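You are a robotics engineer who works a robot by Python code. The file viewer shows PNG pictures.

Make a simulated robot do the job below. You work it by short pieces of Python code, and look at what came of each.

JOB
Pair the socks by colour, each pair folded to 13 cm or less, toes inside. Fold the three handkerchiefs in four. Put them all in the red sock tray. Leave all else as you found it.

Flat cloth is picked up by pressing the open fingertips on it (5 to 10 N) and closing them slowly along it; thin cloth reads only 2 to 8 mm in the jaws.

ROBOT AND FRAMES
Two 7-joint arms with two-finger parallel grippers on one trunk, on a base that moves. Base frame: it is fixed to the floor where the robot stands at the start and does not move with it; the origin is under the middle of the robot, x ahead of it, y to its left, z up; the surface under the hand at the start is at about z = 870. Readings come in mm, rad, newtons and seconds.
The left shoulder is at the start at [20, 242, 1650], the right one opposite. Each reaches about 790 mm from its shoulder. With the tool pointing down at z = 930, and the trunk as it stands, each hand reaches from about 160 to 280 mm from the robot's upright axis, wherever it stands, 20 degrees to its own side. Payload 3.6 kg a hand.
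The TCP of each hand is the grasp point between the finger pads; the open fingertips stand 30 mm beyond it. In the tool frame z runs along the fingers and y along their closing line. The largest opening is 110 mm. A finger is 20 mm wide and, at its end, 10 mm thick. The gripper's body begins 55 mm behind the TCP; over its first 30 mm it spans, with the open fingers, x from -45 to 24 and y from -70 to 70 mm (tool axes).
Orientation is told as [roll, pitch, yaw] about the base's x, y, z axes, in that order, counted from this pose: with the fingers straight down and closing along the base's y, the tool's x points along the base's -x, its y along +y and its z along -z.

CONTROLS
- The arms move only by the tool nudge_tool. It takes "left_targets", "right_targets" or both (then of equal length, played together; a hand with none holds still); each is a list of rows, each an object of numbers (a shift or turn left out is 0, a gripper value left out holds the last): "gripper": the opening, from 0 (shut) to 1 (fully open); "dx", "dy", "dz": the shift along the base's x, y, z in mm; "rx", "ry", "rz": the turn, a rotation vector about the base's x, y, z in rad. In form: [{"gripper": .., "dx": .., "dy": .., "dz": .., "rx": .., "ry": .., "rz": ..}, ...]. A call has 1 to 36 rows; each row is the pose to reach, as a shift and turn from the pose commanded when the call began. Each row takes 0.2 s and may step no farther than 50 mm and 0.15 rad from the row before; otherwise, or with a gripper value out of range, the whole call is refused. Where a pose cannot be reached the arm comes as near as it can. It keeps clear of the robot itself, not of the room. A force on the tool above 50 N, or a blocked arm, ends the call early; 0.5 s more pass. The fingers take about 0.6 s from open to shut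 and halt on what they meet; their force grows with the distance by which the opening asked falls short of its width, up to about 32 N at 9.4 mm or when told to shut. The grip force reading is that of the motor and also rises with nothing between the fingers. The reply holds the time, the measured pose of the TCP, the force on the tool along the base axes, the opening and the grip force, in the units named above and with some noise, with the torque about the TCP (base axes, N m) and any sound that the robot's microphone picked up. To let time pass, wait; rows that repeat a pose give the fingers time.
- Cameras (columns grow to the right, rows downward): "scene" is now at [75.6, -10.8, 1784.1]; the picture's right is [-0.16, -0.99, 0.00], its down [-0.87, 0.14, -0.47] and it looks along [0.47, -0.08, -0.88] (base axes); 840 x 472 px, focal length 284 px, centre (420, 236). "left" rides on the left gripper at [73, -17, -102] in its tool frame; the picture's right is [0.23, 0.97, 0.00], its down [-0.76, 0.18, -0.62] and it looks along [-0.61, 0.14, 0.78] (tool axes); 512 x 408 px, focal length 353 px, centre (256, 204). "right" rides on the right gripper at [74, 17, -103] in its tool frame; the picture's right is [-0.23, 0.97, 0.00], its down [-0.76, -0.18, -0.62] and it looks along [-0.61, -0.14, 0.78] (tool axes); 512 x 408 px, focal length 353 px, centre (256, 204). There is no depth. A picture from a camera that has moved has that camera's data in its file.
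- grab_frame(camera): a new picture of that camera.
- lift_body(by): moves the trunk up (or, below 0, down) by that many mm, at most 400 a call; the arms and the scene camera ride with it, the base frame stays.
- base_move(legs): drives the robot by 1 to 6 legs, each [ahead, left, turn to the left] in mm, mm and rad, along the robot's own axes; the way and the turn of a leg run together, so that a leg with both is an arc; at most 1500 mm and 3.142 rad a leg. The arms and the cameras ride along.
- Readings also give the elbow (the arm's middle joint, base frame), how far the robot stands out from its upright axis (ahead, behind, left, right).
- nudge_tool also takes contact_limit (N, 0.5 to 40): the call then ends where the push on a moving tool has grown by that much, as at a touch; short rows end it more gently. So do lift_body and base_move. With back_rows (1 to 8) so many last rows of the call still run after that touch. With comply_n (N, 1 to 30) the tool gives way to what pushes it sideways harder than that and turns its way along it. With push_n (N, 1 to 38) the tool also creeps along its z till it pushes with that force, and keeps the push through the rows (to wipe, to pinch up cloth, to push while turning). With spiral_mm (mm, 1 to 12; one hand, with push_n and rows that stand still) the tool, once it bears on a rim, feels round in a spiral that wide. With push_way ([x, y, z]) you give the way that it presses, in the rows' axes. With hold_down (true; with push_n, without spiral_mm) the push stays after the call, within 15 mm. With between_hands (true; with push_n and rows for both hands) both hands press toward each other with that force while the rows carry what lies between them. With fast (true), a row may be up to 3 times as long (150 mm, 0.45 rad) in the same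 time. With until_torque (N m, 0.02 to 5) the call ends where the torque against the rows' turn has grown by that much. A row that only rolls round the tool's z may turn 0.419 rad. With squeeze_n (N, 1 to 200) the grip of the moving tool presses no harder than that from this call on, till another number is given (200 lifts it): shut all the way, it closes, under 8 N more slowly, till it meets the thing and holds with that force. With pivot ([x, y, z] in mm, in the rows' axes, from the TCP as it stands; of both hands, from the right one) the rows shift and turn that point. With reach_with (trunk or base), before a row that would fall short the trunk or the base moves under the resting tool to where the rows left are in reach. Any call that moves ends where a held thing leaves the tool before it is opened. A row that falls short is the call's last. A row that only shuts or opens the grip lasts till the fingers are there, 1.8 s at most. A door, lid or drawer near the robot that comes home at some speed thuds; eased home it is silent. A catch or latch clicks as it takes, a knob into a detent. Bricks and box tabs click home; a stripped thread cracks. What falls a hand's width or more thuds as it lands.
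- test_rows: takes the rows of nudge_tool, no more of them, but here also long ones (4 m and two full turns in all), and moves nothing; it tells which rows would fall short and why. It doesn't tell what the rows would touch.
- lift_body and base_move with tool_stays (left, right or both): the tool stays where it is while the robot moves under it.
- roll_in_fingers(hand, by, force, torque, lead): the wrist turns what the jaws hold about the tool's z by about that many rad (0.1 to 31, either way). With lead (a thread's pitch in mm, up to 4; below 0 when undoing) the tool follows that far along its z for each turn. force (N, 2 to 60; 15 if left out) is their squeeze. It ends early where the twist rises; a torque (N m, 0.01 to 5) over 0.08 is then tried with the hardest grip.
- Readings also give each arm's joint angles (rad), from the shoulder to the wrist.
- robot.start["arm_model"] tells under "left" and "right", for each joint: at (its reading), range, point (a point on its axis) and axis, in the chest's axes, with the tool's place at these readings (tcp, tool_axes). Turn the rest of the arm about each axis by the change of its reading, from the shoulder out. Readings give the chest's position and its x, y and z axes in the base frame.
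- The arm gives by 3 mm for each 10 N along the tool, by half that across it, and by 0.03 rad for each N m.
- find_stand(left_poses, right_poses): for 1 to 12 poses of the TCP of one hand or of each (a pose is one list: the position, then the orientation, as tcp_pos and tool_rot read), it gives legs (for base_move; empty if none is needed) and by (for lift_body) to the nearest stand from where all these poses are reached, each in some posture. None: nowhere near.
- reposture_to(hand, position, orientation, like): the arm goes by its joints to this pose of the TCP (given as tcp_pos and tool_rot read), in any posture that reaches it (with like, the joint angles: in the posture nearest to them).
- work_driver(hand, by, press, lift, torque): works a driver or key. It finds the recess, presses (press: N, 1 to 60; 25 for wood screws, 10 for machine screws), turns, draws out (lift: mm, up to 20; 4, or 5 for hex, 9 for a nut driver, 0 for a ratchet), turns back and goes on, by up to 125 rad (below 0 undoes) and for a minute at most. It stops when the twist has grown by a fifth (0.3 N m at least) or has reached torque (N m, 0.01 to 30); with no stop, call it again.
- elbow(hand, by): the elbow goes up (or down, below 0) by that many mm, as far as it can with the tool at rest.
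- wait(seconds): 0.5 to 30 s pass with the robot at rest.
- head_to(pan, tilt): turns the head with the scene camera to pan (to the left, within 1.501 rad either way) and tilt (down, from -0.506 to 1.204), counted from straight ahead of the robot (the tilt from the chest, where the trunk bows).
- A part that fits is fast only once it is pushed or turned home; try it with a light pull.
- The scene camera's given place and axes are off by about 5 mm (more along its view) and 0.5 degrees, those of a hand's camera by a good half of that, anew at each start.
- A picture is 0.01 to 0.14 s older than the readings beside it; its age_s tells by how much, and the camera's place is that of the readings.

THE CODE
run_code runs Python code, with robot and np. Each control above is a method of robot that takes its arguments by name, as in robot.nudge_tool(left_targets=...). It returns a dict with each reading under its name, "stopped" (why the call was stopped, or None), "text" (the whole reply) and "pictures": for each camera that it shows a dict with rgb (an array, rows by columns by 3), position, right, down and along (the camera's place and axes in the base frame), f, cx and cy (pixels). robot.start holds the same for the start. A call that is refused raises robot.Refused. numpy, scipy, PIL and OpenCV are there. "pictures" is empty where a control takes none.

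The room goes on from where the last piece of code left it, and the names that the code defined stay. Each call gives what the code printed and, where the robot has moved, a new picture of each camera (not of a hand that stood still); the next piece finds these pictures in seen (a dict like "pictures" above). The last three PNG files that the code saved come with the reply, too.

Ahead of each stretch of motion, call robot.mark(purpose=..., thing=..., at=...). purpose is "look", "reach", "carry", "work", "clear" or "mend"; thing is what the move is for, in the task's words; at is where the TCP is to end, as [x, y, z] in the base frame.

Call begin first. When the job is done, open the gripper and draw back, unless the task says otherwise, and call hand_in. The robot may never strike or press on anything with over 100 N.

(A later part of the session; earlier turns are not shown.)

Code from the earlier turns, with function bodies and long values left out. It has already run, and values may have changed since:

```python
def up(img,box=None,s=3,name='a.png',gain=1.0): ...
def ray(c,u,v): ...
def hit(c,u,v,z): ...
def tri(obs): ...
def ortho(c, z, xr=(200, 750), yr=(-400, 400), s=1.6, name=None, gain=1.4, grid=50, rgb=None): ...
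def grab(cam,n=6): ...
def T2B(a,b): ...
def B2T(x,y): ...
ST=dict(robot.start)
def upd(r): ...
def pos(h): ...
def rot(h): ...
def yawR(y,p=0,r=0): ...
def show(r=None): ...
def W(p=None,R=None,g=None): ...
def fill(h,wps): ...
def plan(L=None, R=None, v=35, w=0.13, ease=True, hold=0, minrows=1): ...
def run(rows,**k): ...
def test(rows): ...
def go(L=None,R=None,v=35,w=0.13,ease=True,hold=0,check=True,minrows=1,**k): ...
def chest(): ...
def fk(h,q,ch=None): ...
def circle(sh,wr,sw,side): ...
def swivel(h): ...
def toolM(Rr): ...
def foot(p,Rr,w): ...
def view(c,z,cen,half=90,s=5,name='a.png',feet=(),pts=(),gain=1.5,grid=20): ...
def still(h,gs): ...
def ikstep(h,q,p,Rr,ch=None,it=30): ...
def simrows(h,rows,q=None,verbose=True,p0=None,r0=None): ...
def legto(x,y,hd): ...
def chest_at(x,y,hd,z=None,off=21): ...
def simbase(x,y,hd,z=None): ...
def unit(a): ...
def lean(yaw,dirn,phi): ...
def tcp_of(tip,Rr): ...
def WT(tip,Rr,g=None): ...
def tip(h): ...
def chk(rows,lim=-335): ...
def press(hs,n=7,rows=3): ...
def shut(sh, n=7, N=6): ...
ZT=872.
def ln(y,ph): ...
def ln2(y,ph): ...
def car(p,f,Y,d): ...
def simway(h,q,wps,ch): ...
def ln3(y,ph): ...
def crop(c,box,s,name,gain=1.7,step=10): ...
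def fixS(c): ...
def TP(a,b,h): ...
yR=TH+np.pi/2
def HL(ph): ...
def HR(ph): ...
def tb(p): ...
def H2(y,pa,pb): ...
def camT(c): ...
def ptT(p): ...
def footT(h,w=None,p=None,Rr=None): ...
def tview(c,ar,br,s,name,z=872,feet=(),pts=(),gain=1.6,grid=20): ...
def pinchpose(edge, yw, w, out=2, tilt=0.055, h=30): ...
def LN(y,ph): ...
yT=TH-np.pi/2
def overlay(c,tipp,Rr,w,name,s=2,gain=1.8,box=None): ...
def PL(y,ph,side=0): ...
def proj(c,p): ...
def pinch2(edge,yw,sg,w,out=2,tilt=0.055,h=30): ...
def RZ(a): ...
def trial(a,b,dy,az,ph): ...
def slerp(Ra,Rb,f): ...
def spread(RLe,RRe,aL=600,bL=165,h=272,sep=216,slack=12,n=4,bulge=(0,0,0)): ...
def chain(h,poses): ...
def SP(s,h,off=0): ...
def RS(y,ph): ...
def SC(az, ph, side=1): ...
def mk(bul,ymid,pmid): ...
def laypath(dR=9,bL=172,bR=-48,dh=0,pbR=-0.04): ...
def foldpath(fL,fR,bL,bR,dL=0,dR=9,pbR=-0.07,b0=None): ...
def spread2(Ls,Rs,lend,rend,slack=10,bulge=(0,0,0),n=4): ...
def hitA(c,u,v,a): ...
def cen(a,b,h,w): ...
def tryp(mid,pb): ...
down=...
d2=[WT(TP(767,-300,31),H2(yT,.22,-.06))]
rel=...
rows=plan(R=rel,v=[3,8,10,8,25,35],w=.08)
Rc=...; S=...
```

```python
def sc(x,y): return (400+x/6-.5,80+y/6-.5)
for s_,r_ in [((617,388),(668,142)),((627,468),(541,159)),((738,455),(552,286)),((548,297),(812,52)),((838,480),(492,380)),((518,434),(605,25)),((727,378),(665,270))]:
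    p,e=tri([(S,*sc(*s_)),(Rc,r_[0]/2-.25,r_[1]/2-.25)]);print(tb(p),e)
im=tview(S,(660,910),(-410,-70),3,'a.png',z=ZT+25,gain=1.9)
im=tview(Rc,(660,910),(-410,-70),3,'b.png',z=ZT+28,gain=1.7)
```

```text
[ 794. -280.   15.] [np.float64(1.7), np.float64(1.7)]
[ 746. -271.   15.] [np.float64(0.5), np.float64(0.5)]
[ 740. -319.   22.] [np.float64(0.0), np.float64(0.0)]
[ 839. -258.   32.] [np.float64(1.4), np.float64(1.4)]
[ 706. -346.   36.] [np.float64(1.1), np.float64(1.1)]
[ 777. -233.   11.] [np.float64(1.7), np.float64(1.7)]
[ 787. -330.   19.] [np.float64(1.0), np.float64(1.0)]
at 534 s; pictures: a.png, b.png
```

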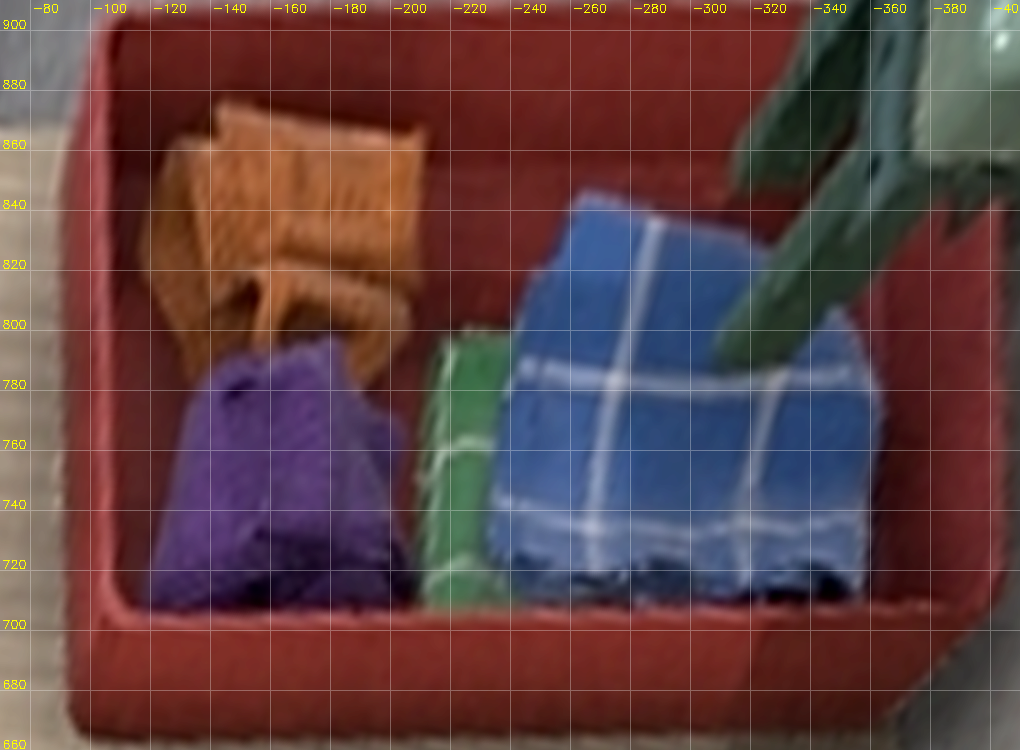

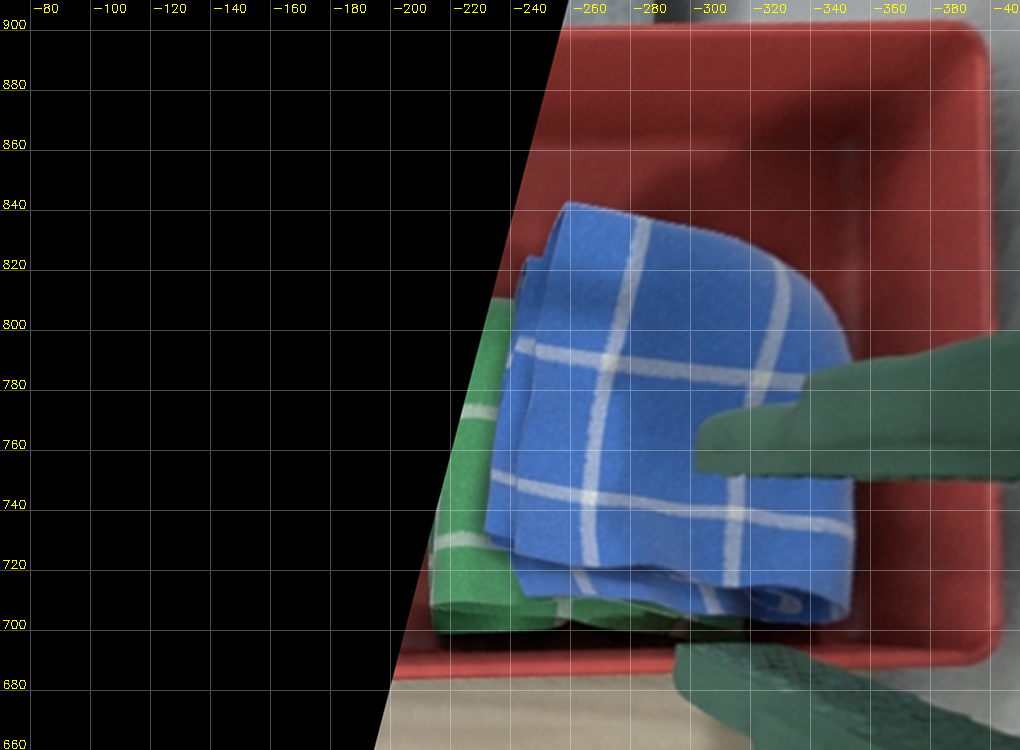

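```python
Lc=grab('left')
overlay(Lc,TP(718,226,40),H2(0,.15,0),71,'a.png',s=2,gain=1.5)
Lw=[WT(TP(714,225,80),H2(0,.15,0),71),WT(TP(718,226,40),H2(0,.15,0),68)]
rows=plan(L=Lw,v=22);print(len(rows['left_targets']),test(rows))
Lw2=[WT(TP(712,220,100),H2(0,.15,0)),WT(TP(690,195,180),H2(0,.13,0)),WT(TP(640,140,250),H2(0,.1,0))]
Rw2=[WT(TP(690,-170,170),H2(-.9,.45,-.05),34),WT(TP(630,-80,175),H2(-.3,.8,0),34),WT(TP(560,-10,150),PL(.5,1.2),34)]
chain('right',Rw2);chain('left',Lw+Lw2)
print(swivel('right'),swivel('left'))
```

```text
5 every row is in reach
right [ 677. -169.  197.] [ 0.66  0.33 -0.42  1.82  1.18 -2.31  2.36] 0.0 elb [ 380. -284.  218.]
right [608. -80. 196.] [ 0.55  0.43 -0.82  2.19  0.74 -2.04  2.04] 0.0 elb [ 344. -306.  201.]
right [534. -20. 161.] [ 0.58  0.67 -1.4   2.28 -0.09 -1.43  1.71] 0.0 elb [ 323. -366.  224.]
left [710. 225. 110.] [ 1.06  0.43 -1.09  1.27  1.49 -1.81  1.13] 0.0 elb [447. 395. 301.]
left [714. 226.  70.] [ 1.01  0.39 -1.1   1.16  1.39 -1.68  1.02] 0.0 elb [443. 382. 288.]
left [708. 220. 130.] [ 1.08  0.43 -1.09  1.32  1.53 -1.87  1.18] 0.0 elb [450. 397. 309.]
left [686. 195. 210.] [ 1.22  0.45 -1.12  1.48  1.8  -2.11  1.46] 0.0 elb [465. 401. 347.]
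left [637. 140. 280.] [ 1.42  0.41 -1.23  1.64  2.11 -2.25  1.81] 0.0 elb [484. 387. 399.]
(23, 1) (63, 1)
at 534 s; pictures: scene, a.png
```

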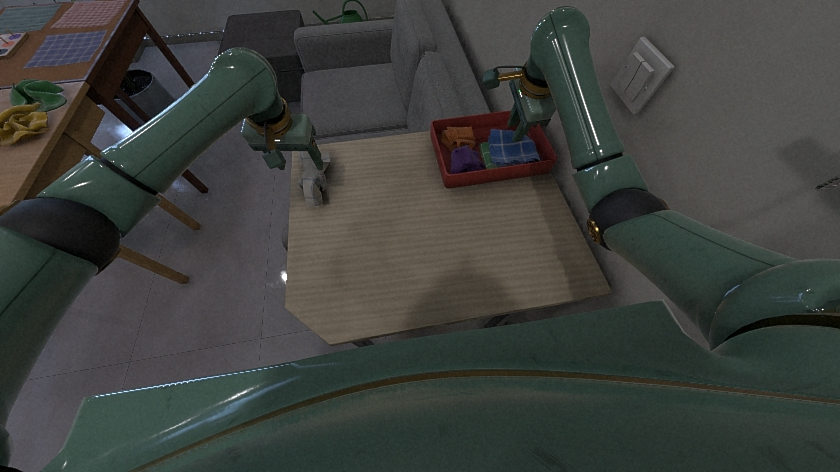

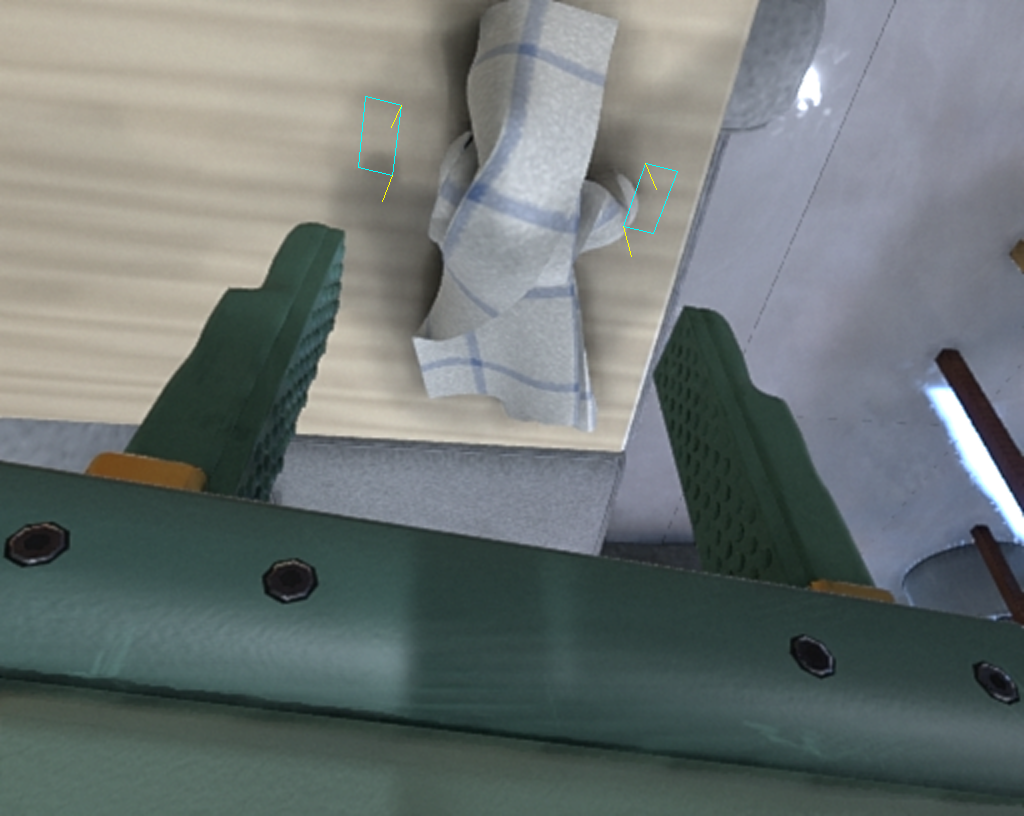

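```python
robot.mark(purpose='reach',thing='grey handkerchief',at=Lw[-1][0].round().tolist())
go(L=Lw,v=22)
run({'left_targets':[dict(gripper=0.0)]})
print(ST['left_gripper_width'],ST['left_grasp_force'],ST['left_force'])
Lw2=[WT(TP(712,220,100),H2(0,.15,0)),WT(TP(690,195,180),H2(0,.13,0)),WT(TP(645,145,250),H2(0,.1,0))]
Rw2=[WT(TP(690,-170,170),H2(-.9,.45,-.05),34),WT(TP(630,-80,175),H2(-.35,.8,0),34),WT(TP(580,0,160),PL(.15,1.1),34)]
rows=plan(L=Lw2,R=Rw2,v=30,w=.14)
print(len(rows['left_targets']))
if ST['left_gripper_width']>1.2 and chk(rows):
    robot.mark(purpose='carry',thing='grey handkerchief',at=Lw2[-1][0].round().tolist())
    run(rows);show()
    S=fixS(grab('scene'));Rc=grab('right');Lc=grab('left')
    up(S['rgb'],(270,60,450,260),5,'a.png',1.6)
    up(Rc['rgb'],None,2,'b.png',1.4)
    up(Lc['rgb'],None,2,'c.png',1.4)
```

```text
3.7 11.6 [-0.3, 0.1, 0.8]
14
right pred elbow end [ 385. -222. 1064.] min b -302 max err 0.0 q [ 0.58  0.36 -1.31  2.16  0.22 -2.03  1.94]
t=544.3 stopped=None
left p=[612.5, 240.9, 1151.3] r=[0.023, -0.102, -0.002] F=[-0.3, -0.4, 0.3] w=3.7 g=11.5 elb=[419.0, 458.1, 1272.9]
right p=[546.0, 84.3, 1046.0] r=[-0.005, -1.105, 0.157] F=[-1.1, 0.3, -1.1] w=34.0 g=0.0 elb=[386.0, -223.0, 1064.9]
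base [142.9, 71.0, 0.144] out [530.0, 300.0, 410.0, 390.0] chest [160.5, 73.6, 1321.4]
at 546 s; pictures: scene, right, left, a.png, b.png, c.png
```

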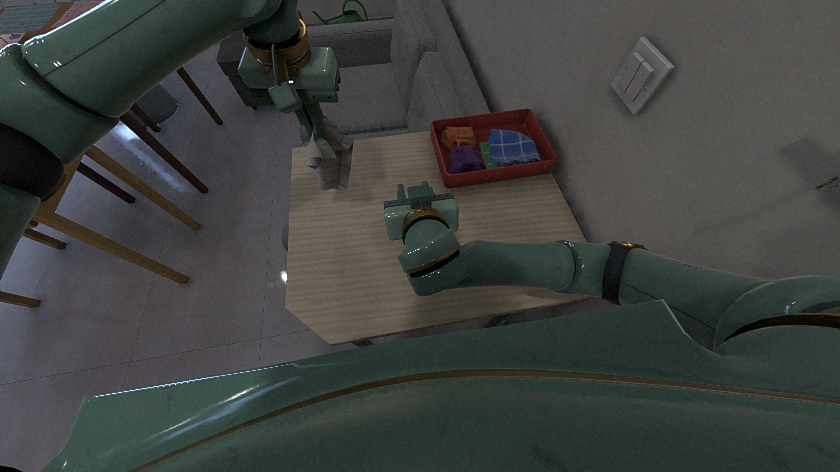

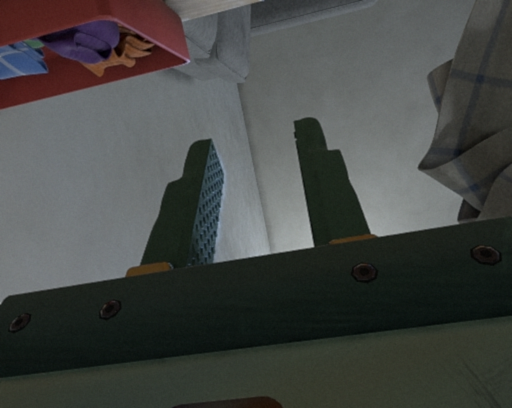

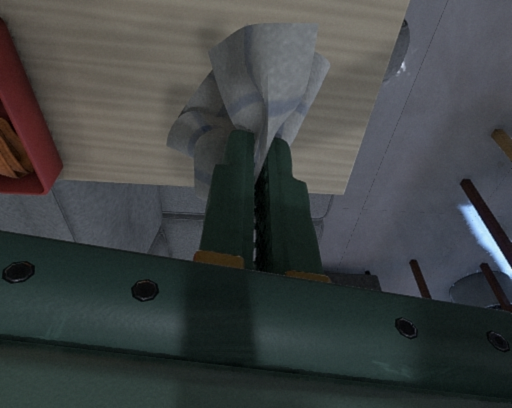

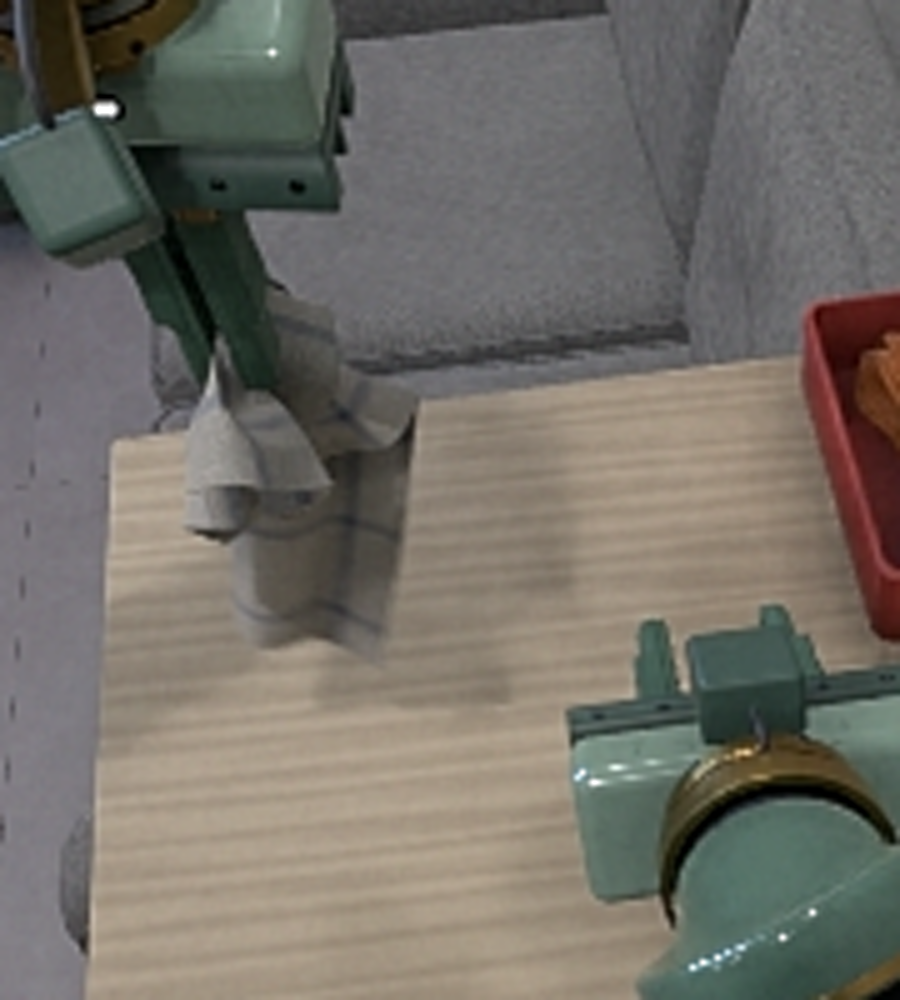

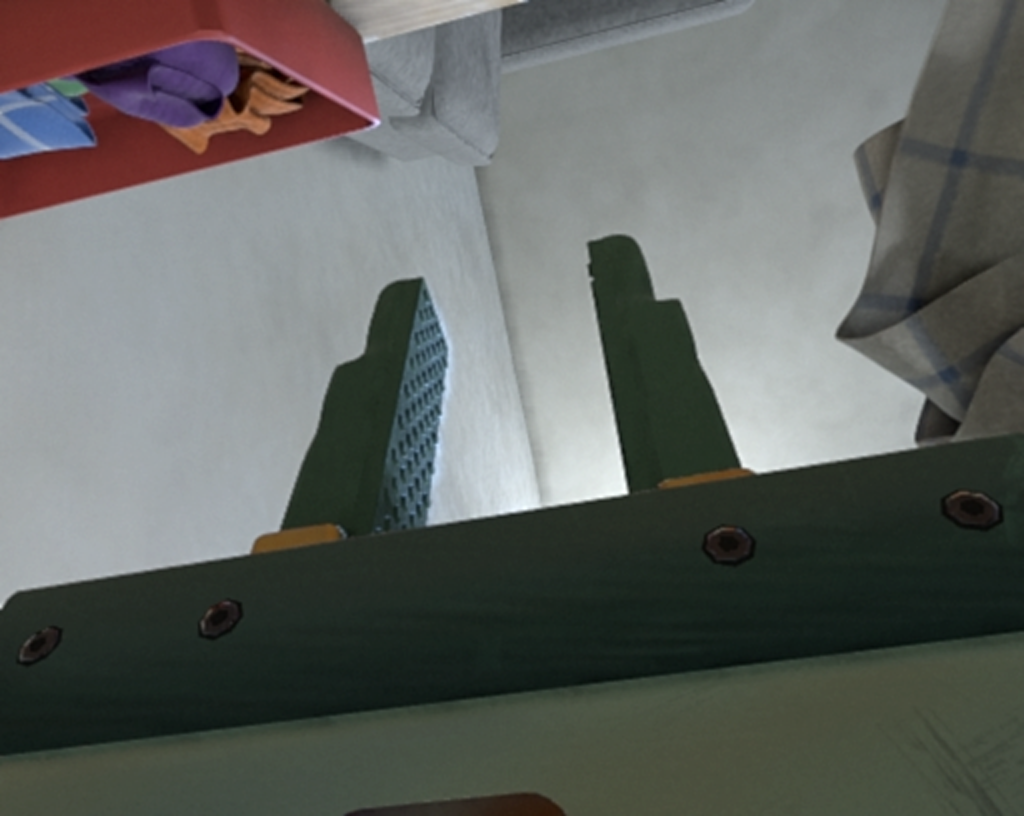

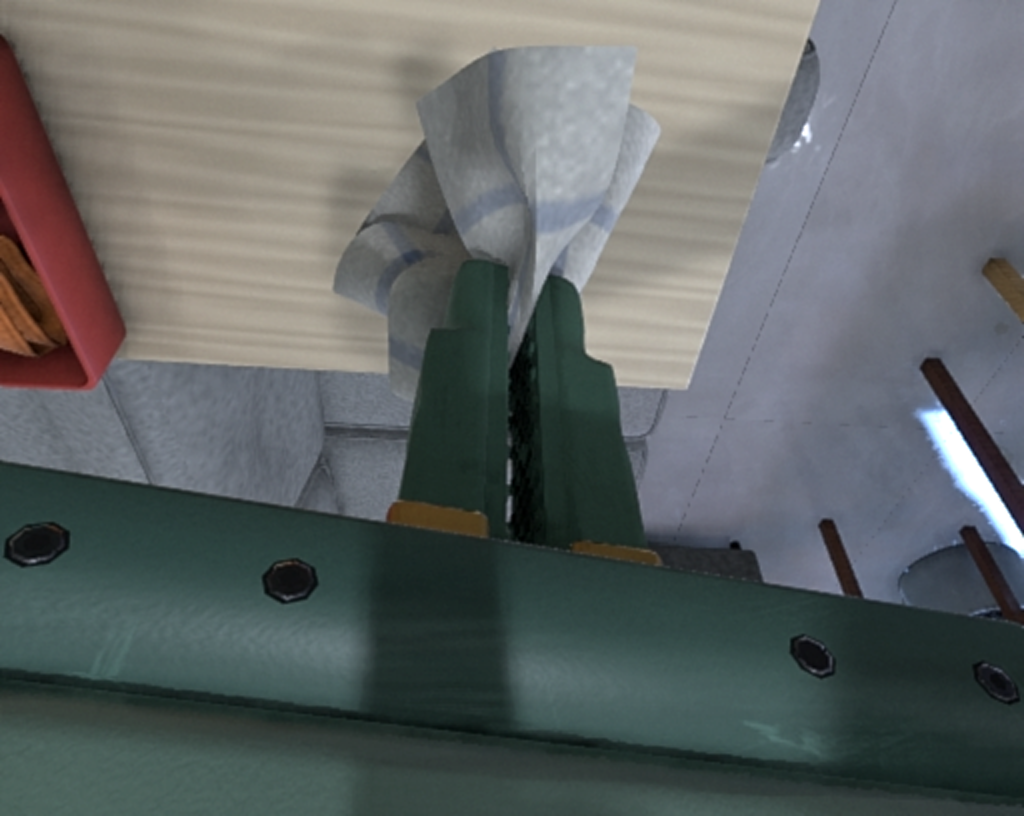

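```python
S=fixS(grab('scene',10));Rc=grab('right')
crop(S,(295,110,365,200),11,'a.png',2.2,5)
crop(Rc,(380,0,512,230),4,'b.png',2.2,10)
```

```text
at 546 s; pictures: a.png, b.png
```

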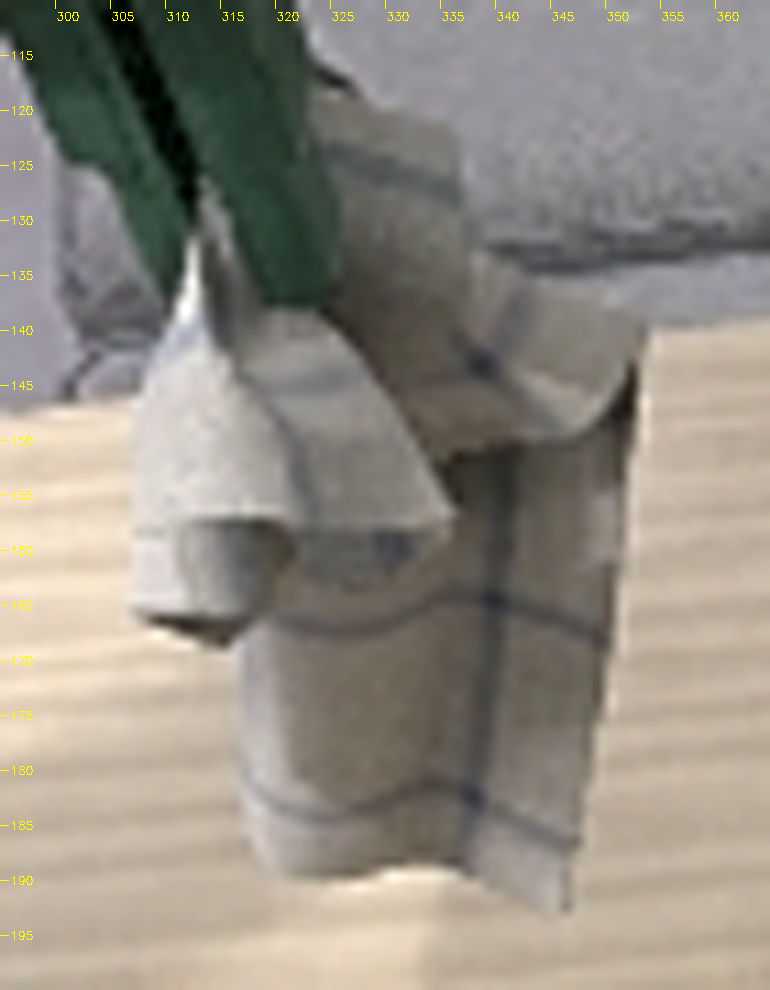

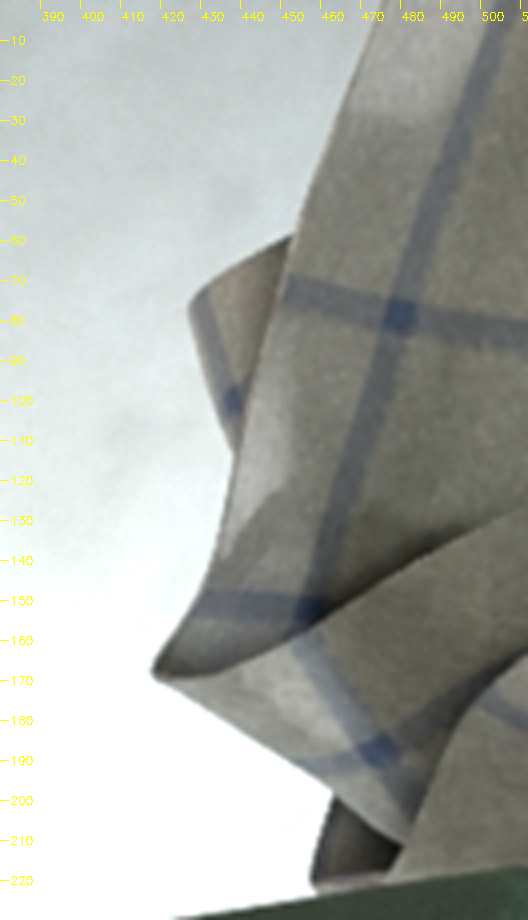

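```python
for s_,r_ in [((339.5,164),(479.5,78)),((350,167.5),(450.5,72)),((353,139),(417.5,167)),((338.3,142.3),(474,187))]:
    p,e=tri([(S,*s_),(Rc,*r_)]);print(tb(p),e)
for h in (30,40,50,60,70,80): 
    print(h,tb(hit(S,346.3,192.5,ZT+h)),tb(hit(S,347,186.5,ZT+h+20)),tb(hit(S,337.5,181.7,ZT+h+20)),tb(hit(S,336.5,188.3,ZT+h)))
```

```text
[668. 133. 149.] [np.float64(0.4), np.float64(0.4)]
[661. 114. 142.] [np.float64(0.2), np.float64(0.2)]
[679.  95. 198.] [np.float64(0.6), np.float64(0.6)]
[658. 120. 213.] [np.float64(0.2), np.float64(0.2)]
30 [688. 146.  30.] [690. 140.  50.] [708. 162.  50.] [705. 169.  30.]
40 [680. 144.  40.] [682. 138.  60.] [699. 159.  60.] [697. 167.  40.]
50 [672. 142.  50.] [673. 136.  70.] [691. 157.  70.] [689. 165.  50.]
60 [665. 141.  60.] [665. 134.  80.] [682. 155.  80.] [680. 162.  60.]
70 [657. 139.  70.] [657. 133.  90.] [673. 153.  90.] [672. 160.  70.]
80 [649. 137.  80.] [648. 131. 100.] [665. 150. 100.] [664. 158.  80.]
at 546 s; pictures: none, as the robot has not moved
```

```python
Rg=PL(.5,1.2);Mg=toolM(Rg)
cc=TP(646,114,117)
Lw=[WT(TP(645,125,292),H2(-.8,.1,0))]
Rw=[WT(cc-Mg[:,2]*50-Mg[:,0]*7,Rg,34)]
rows=plan(L=Lw,R=Rw,v=25,w=.1)
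print(len(rows['left_targets']));chain('left',Lw)
if chk(rows):
    robot.mark(purpose='reach',thing='grey handkerchief corner',at=Rw[-1][0].round().tolist())
    run(rows);show()
    import time;time.sleep(1.0)
    S=fixS(grab('scene'));Rc=grab('right')
    crop(S,(300,100,420,230),7,'a.png',2.2,10)
    crop(Rc,(0,0,512,300),2,'b.png',1.8,20)
```

```text
9
left [642. 125. 322.] [ 1.45  0.32 -1.13  1.56  2.25 -2.46  1.14] 0.0 elb [493. 362. 409.]
right pred elbow end [ 438. -195. 1102.] min b -279 max err 0.0 q [ 0.83  0.3  -1.58  1.94  0.06 -1.55  1.87]
t=547.8 stopped=None
left p=[615.7, 222.1, 1194.6] r=[0.08, -0.054, -0.801] F=[-0.5, -0.1, 0.2] w=3.7 g=11.1 elb=[432.1, 433.9, 1283.0]
right p=[558.2, 177.1, 1024.7] r=[-0.006, -1.201, 0.505] F=[-1.4, -0.2, -0.8] w=34.0 g=0.0 elb=[438.0, -195.1, 1102.0]
base [142.9, 71.0, 0.144] out [550.0, 300.0, 390.0, 360.0] chest [160.4, 73.8, 1321.5]
at 548 s; pictures: scene, right, left, a.png, b.png
```

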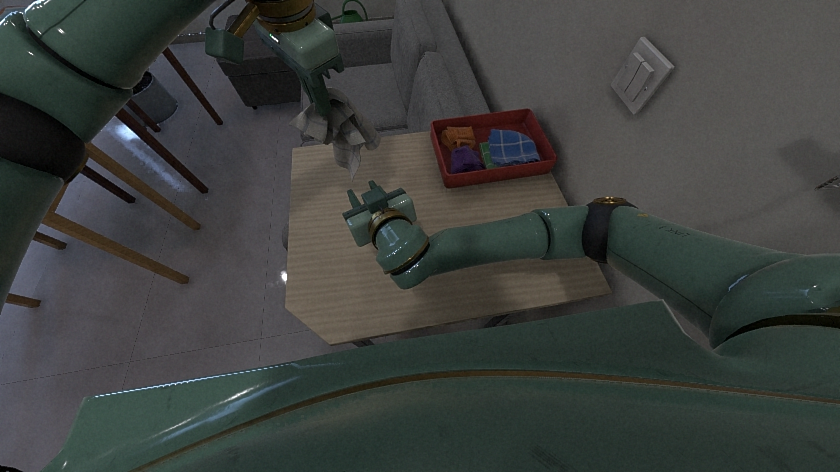

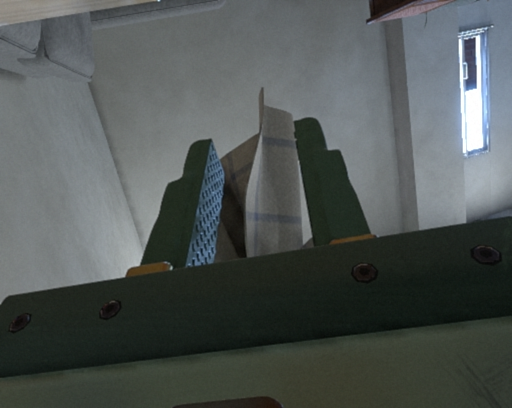

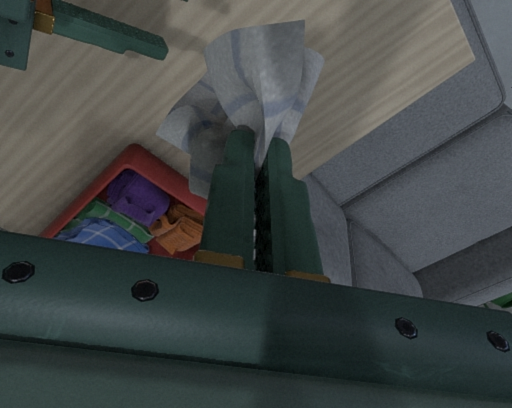

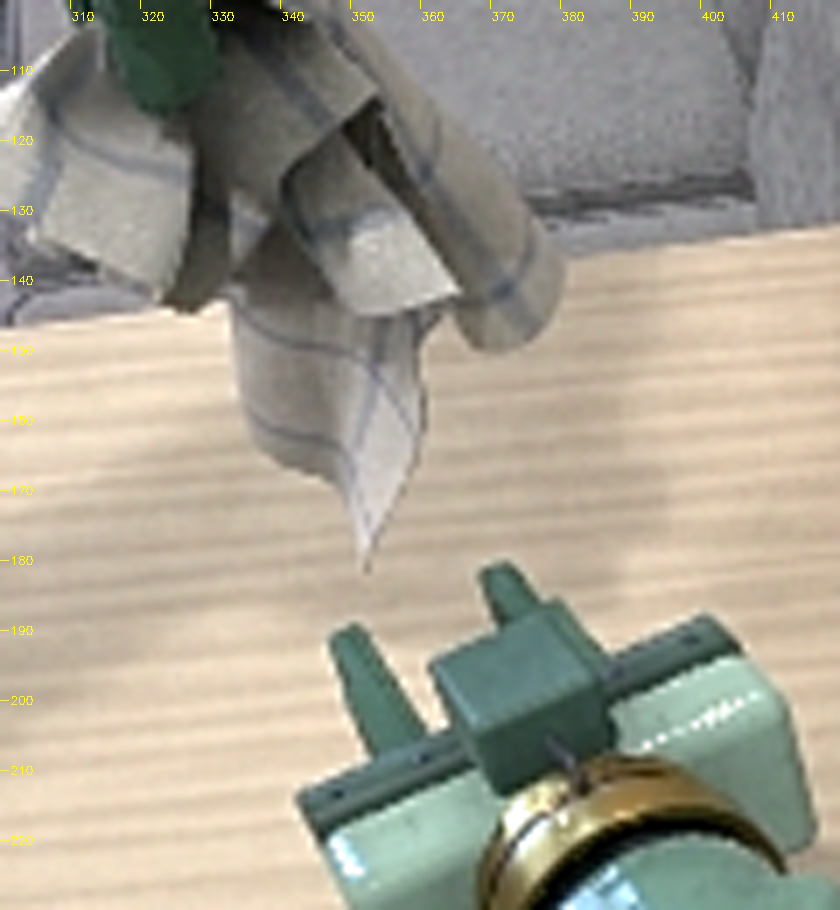

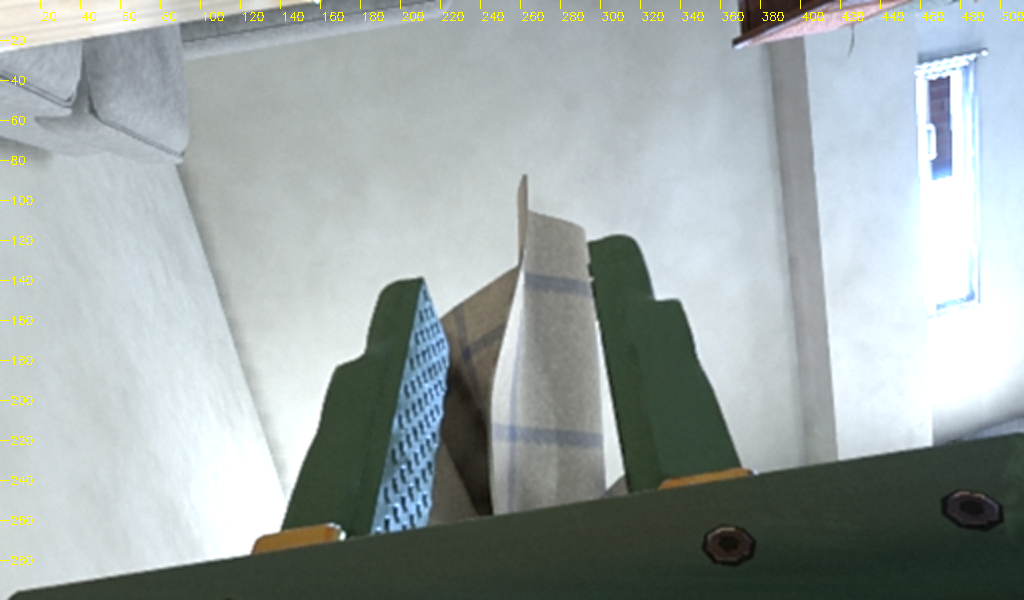

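```python
S=fixS(grab('scene',10));Rc=grab('right')
crop(S,(328,135,372,190),16,'a.png',2.0,5)
crop(Rc,(220,70,320,240),6,'b.png',1.6,10)
cc,e=tri([(S,351.8,182),(Rc,261.5,86.5)]);print(tb(cc),e)
Mg=toolM(rot('right'));print((cc-tip('right'))@Mg)
```

```text
[645. 118. 116.] [np.float64(0.7), np.float64(0.7)]
[ 8.01269686  3.92832872 49.98202547]
at 548 s; pictures: a.png, b.png
```

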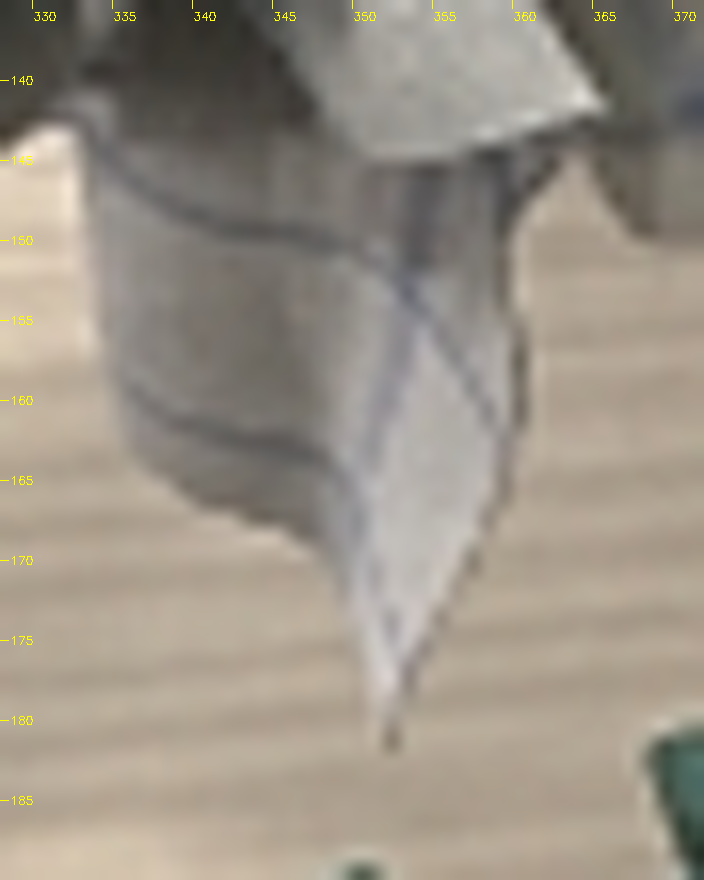

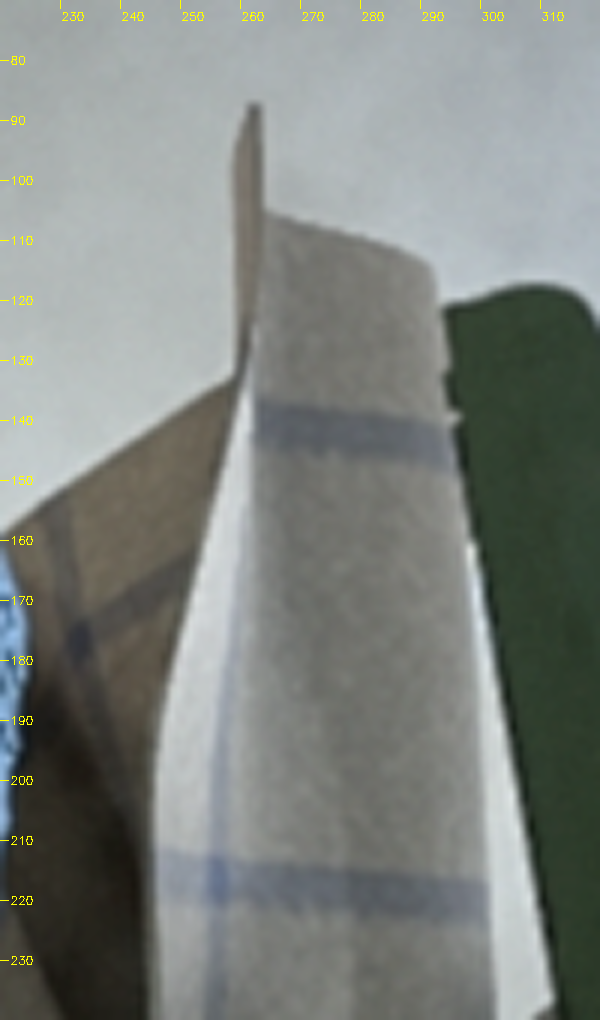

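```python
for s_,r_ in [((348.3,169),(263,104)),((353,152.3),(256,217)),((359.5,162.5),(245.5,213)),((350,165),(262,139))]:
    p,e=tri([(S,*s_),(Rc,*r_)]);print(tb(p),e,((p-cc)@Mg).round())
tg=cc+Mg[:,2]*19-Mg[:,0]*8-Mg[:,1]*1
rows=plan(R=[WT(tg,rot('right'),34)],v=20)
if chk(rows):
    run(rows)
    Rc=grab('right',3);S=fixS(grab('scene'))
    crop(Rc,(130,40,400,270),3.5,'b.png',1.6,10)
    crop(S,(320,130,400,210),10,'a.png',2.0,5)
```

```text
[672. 123. 126.] [np.float64(2.2), np.float64(2.2)] [-19.  -4.  22.]
[655. 101. 188.] [np.float64(1.4), np.float64(1.4)] [-68. -20. -23.]
[637.  92. 178.] [np.float64(1.6), np.float64(1.6)] [-51. -22. -38.]
[664. 116. 145.] [np.float64(2.2), np.float64(2.2)] [-33.  -9.   6.]
right pred elbow end [ 454. -160. 1117.] min b -256 max err 0.0 q [ 0.92  0.2  -1.6   1.64  0.03 -1.33  1.88]
at 550 s; pictures: scene, right, b.png, a.png
```

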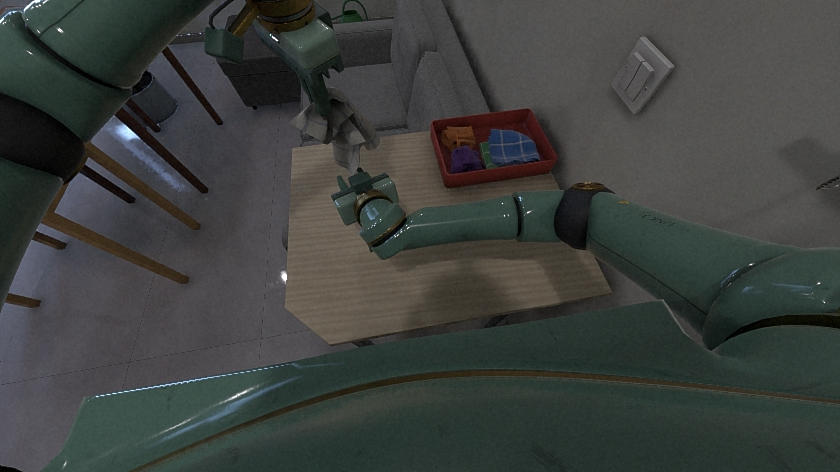

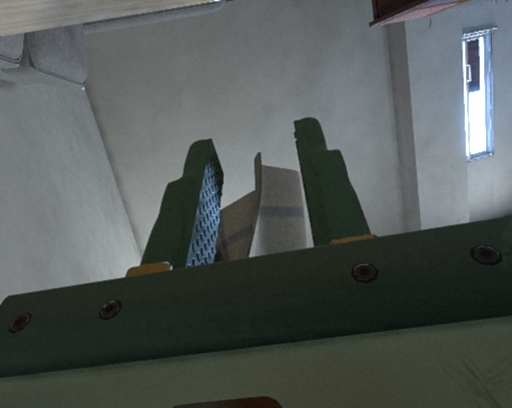

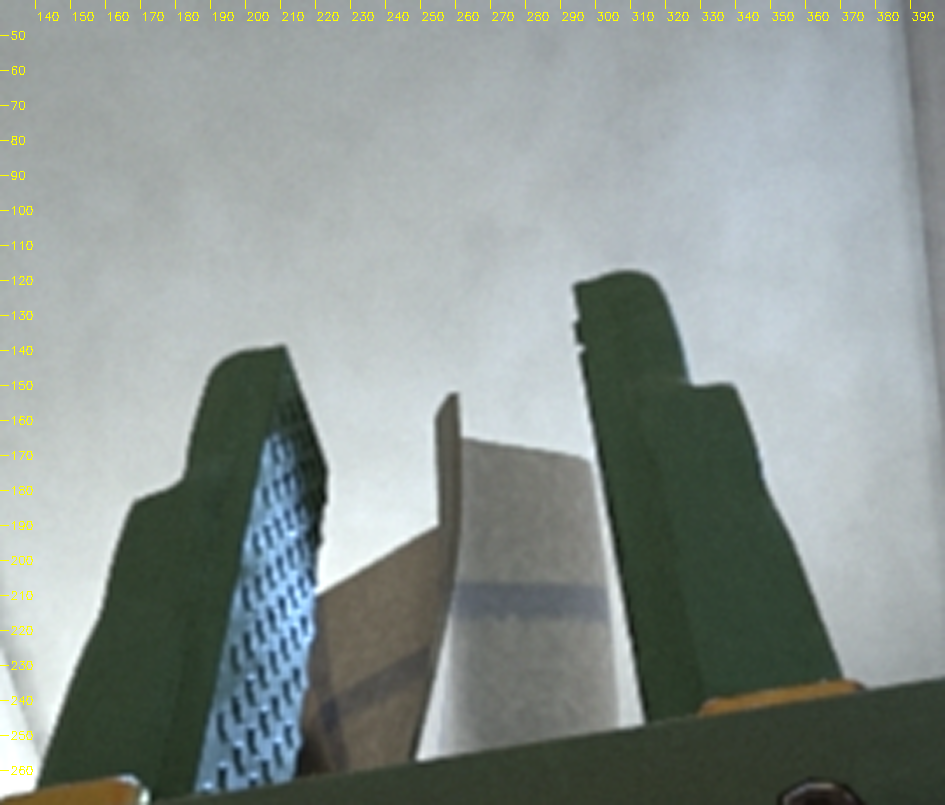

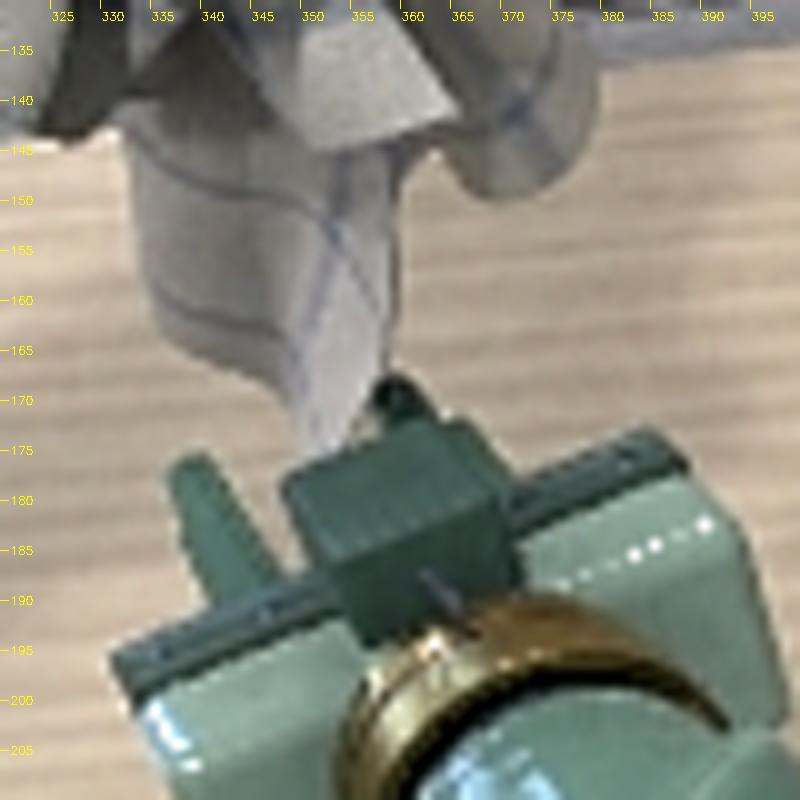

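```python
run({'right_targets':[dict(gripper=0.0)]})
print(ST['right_gripper_width'],ST['right_grasp_force'])
Rc=grab('right',3);crop(Rc,(130,40,400,270),3.5,'b.png',1.6,10)
Rw=[WT(TP(652,80,160),PL(.55,1.0)),WT(TP(645,40,225),PL(.75,.65)),WT(TP(640,30,255),PL(.95,.45)),WT(TP(638,28,295),H2(1.3,.18,.1)),WT(TP(636,30,335),H2(yR,.1,0))]
Lw=[WT(TP(648,160,275),H2(-.8,.1,-.08)),WT(TP(650,180,245),PL(-.8,.3),0),WT(TP(648,185,235),PL(-.8,.42),40),WT(TP(625,215,215),PL(-.8,.7),40),WT(TP(590,215,170),PL(-.8,1.0),34)]
chain('right',Rw);chain('left',Lw)
rows=plan(L=Lw,R=Rw,v=28,w=.12);print(len(rows['left_targets']),chk(rows))
print([ (j['range']) for j in robot.start['arm_model']['left']['joints']] if 'joints' in robot.start['arm_model']['left'] else robot.start['arm_model']['left'].keys())
```

```text
1.8 32.1
right [629.  70. 176.] [ 1.03  0.36 -1.49  1.91  0.48 -1.44  1.68] 0.0 elb [ 439. -278.  280.]
right [630.  30. 249.] [ 1.34  0.48 -1.4   1.96  1.29 -1.5   1.32] 0.0 elb [ 467. -315.  371.]
right [631.  21. 282.] [ 1.48  0.46 -1.38  1.82  1.72 -1.59  1.02] 0.0 elb [ 478. -309.  412.]
right [633.  25. 324.] [ 1.68  0.3  -1.45  1.6   2.09 -1.9   0.76] 0.0 elb [ 494. -260.  469.]
right [633.  30. 365.] [ 1.77  0.2  -1.42  1.43  2.33 -2.15  0.4 ] 0.0 elb [ 496. -228.  496.]
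left [645. 162. 305.] [ 1.33  0.43 -1.01  1.64  2.18 -2.42  1.03] 0.0 elb [477. 397. 379.]
left [645. 187. 274.] [ 1.07  0.51 -0.78  1.77  1.96 -2.27  0.82] 0.0 elb [443. 423. 318.]
left [641. 195. 262.] [ 0.93  0.54 -0.64  1.86  1.84 -2.16  0.69] 0.0 elb [419. 433. 288.]
left [614. 231. 238.] [ 0.53  0.6  -0.3   2.06  1.66 -1.85  0.34] 0.0 elb [335. 459. 227.]
left [575. 236. 186.] [ 0.08  0.45 -0.01  2.13  1.54 -1.49 -0.17] 0.0 elb [227. 426. 168.]
right pred elbow end [ 525. -150. 1369.] min b -315 max err 0.0 q [ 1.77  0.2  -1.43  1.43  2.33 -2.14  0.4 ]
17 True
dict_keys(['at', 'range', 'point', 'axis', 'slides', 'tcp', 'tool_axes'])
at 551 s; pictures: scene, right, b.png
```

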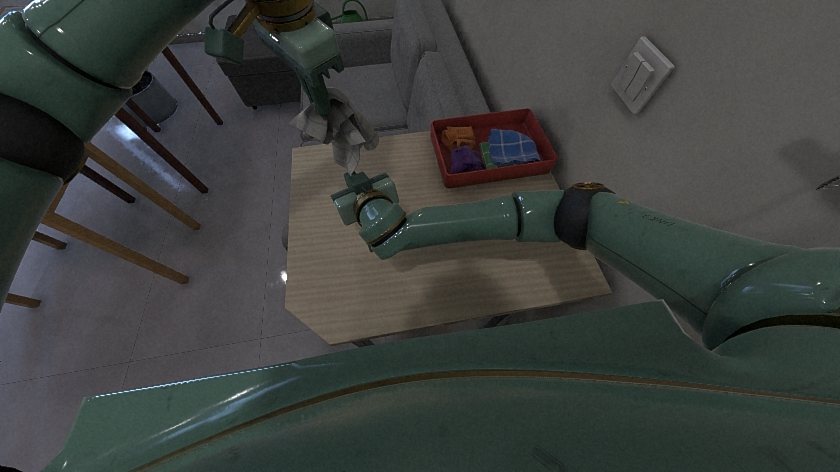

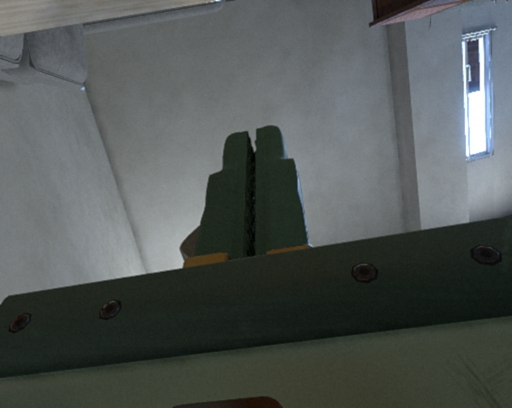

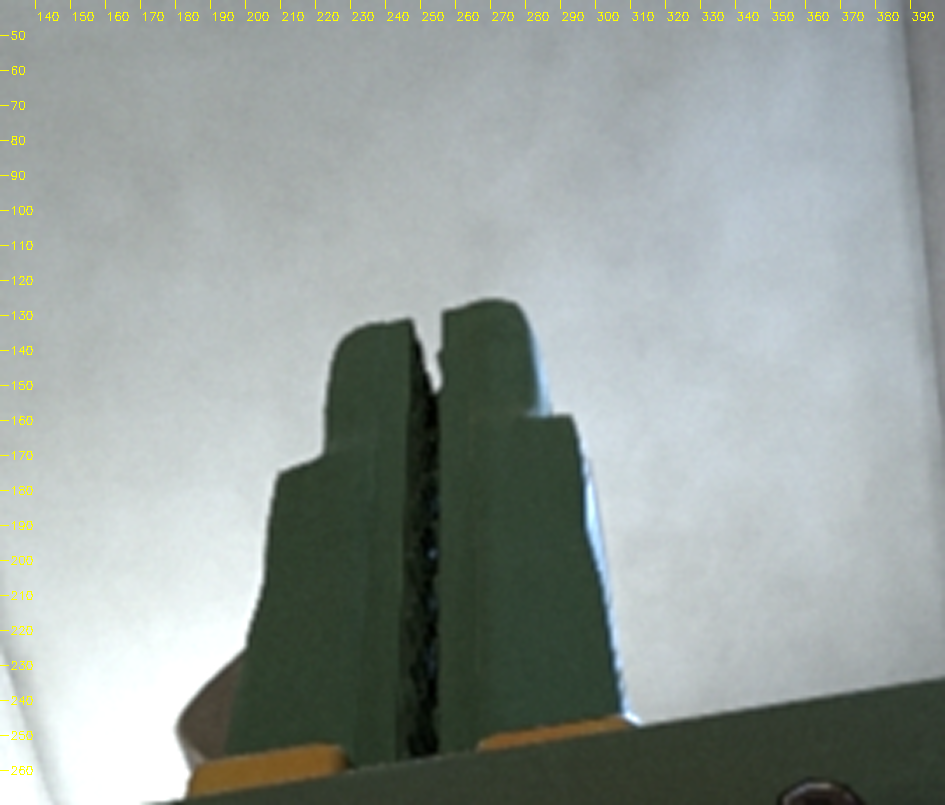

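```python
robot.mark(purpose='work',thing='grey handkerchief',at=Rw[-1][0].round().tolist())
run(rows);show()
time.sleep(1.5)
S=fixS(grab('scene'));Rc=grab('right');Lc=grab('left')
crop(S,(300,60,480,240),5,'a.png',2.0,10)
up(Rc['rgb'],None,2,'b.png',1.4)
up(Lc['rgb'],None,2,'c.png',1.4)
```

```text
t=554.7 stopped=None
left p=[532.8, 319.6, 1058.2] r=[0.003, -0.996, -0.806] F=[-0.4, 0.0, 1.0] w=33.1 g=0.1 elb=[159.1, 459.8, 1043.1]
right p=[621.0, 126.3, 1237.1] r=[-0.101, 0.005, 1.714] F=[-0.8, -0.5, -0.6] w=1.8 g=32.4 elb=[524.1, -148.9, 1372.0]
base [142.9, 71.0, 0.144] out [530.0, 300.0, 450.0, 340.0] chest [160.5, 73.6, 1321.1]
at 558 s; pictures: scene, right, left, a.png, b.png, c.png
```

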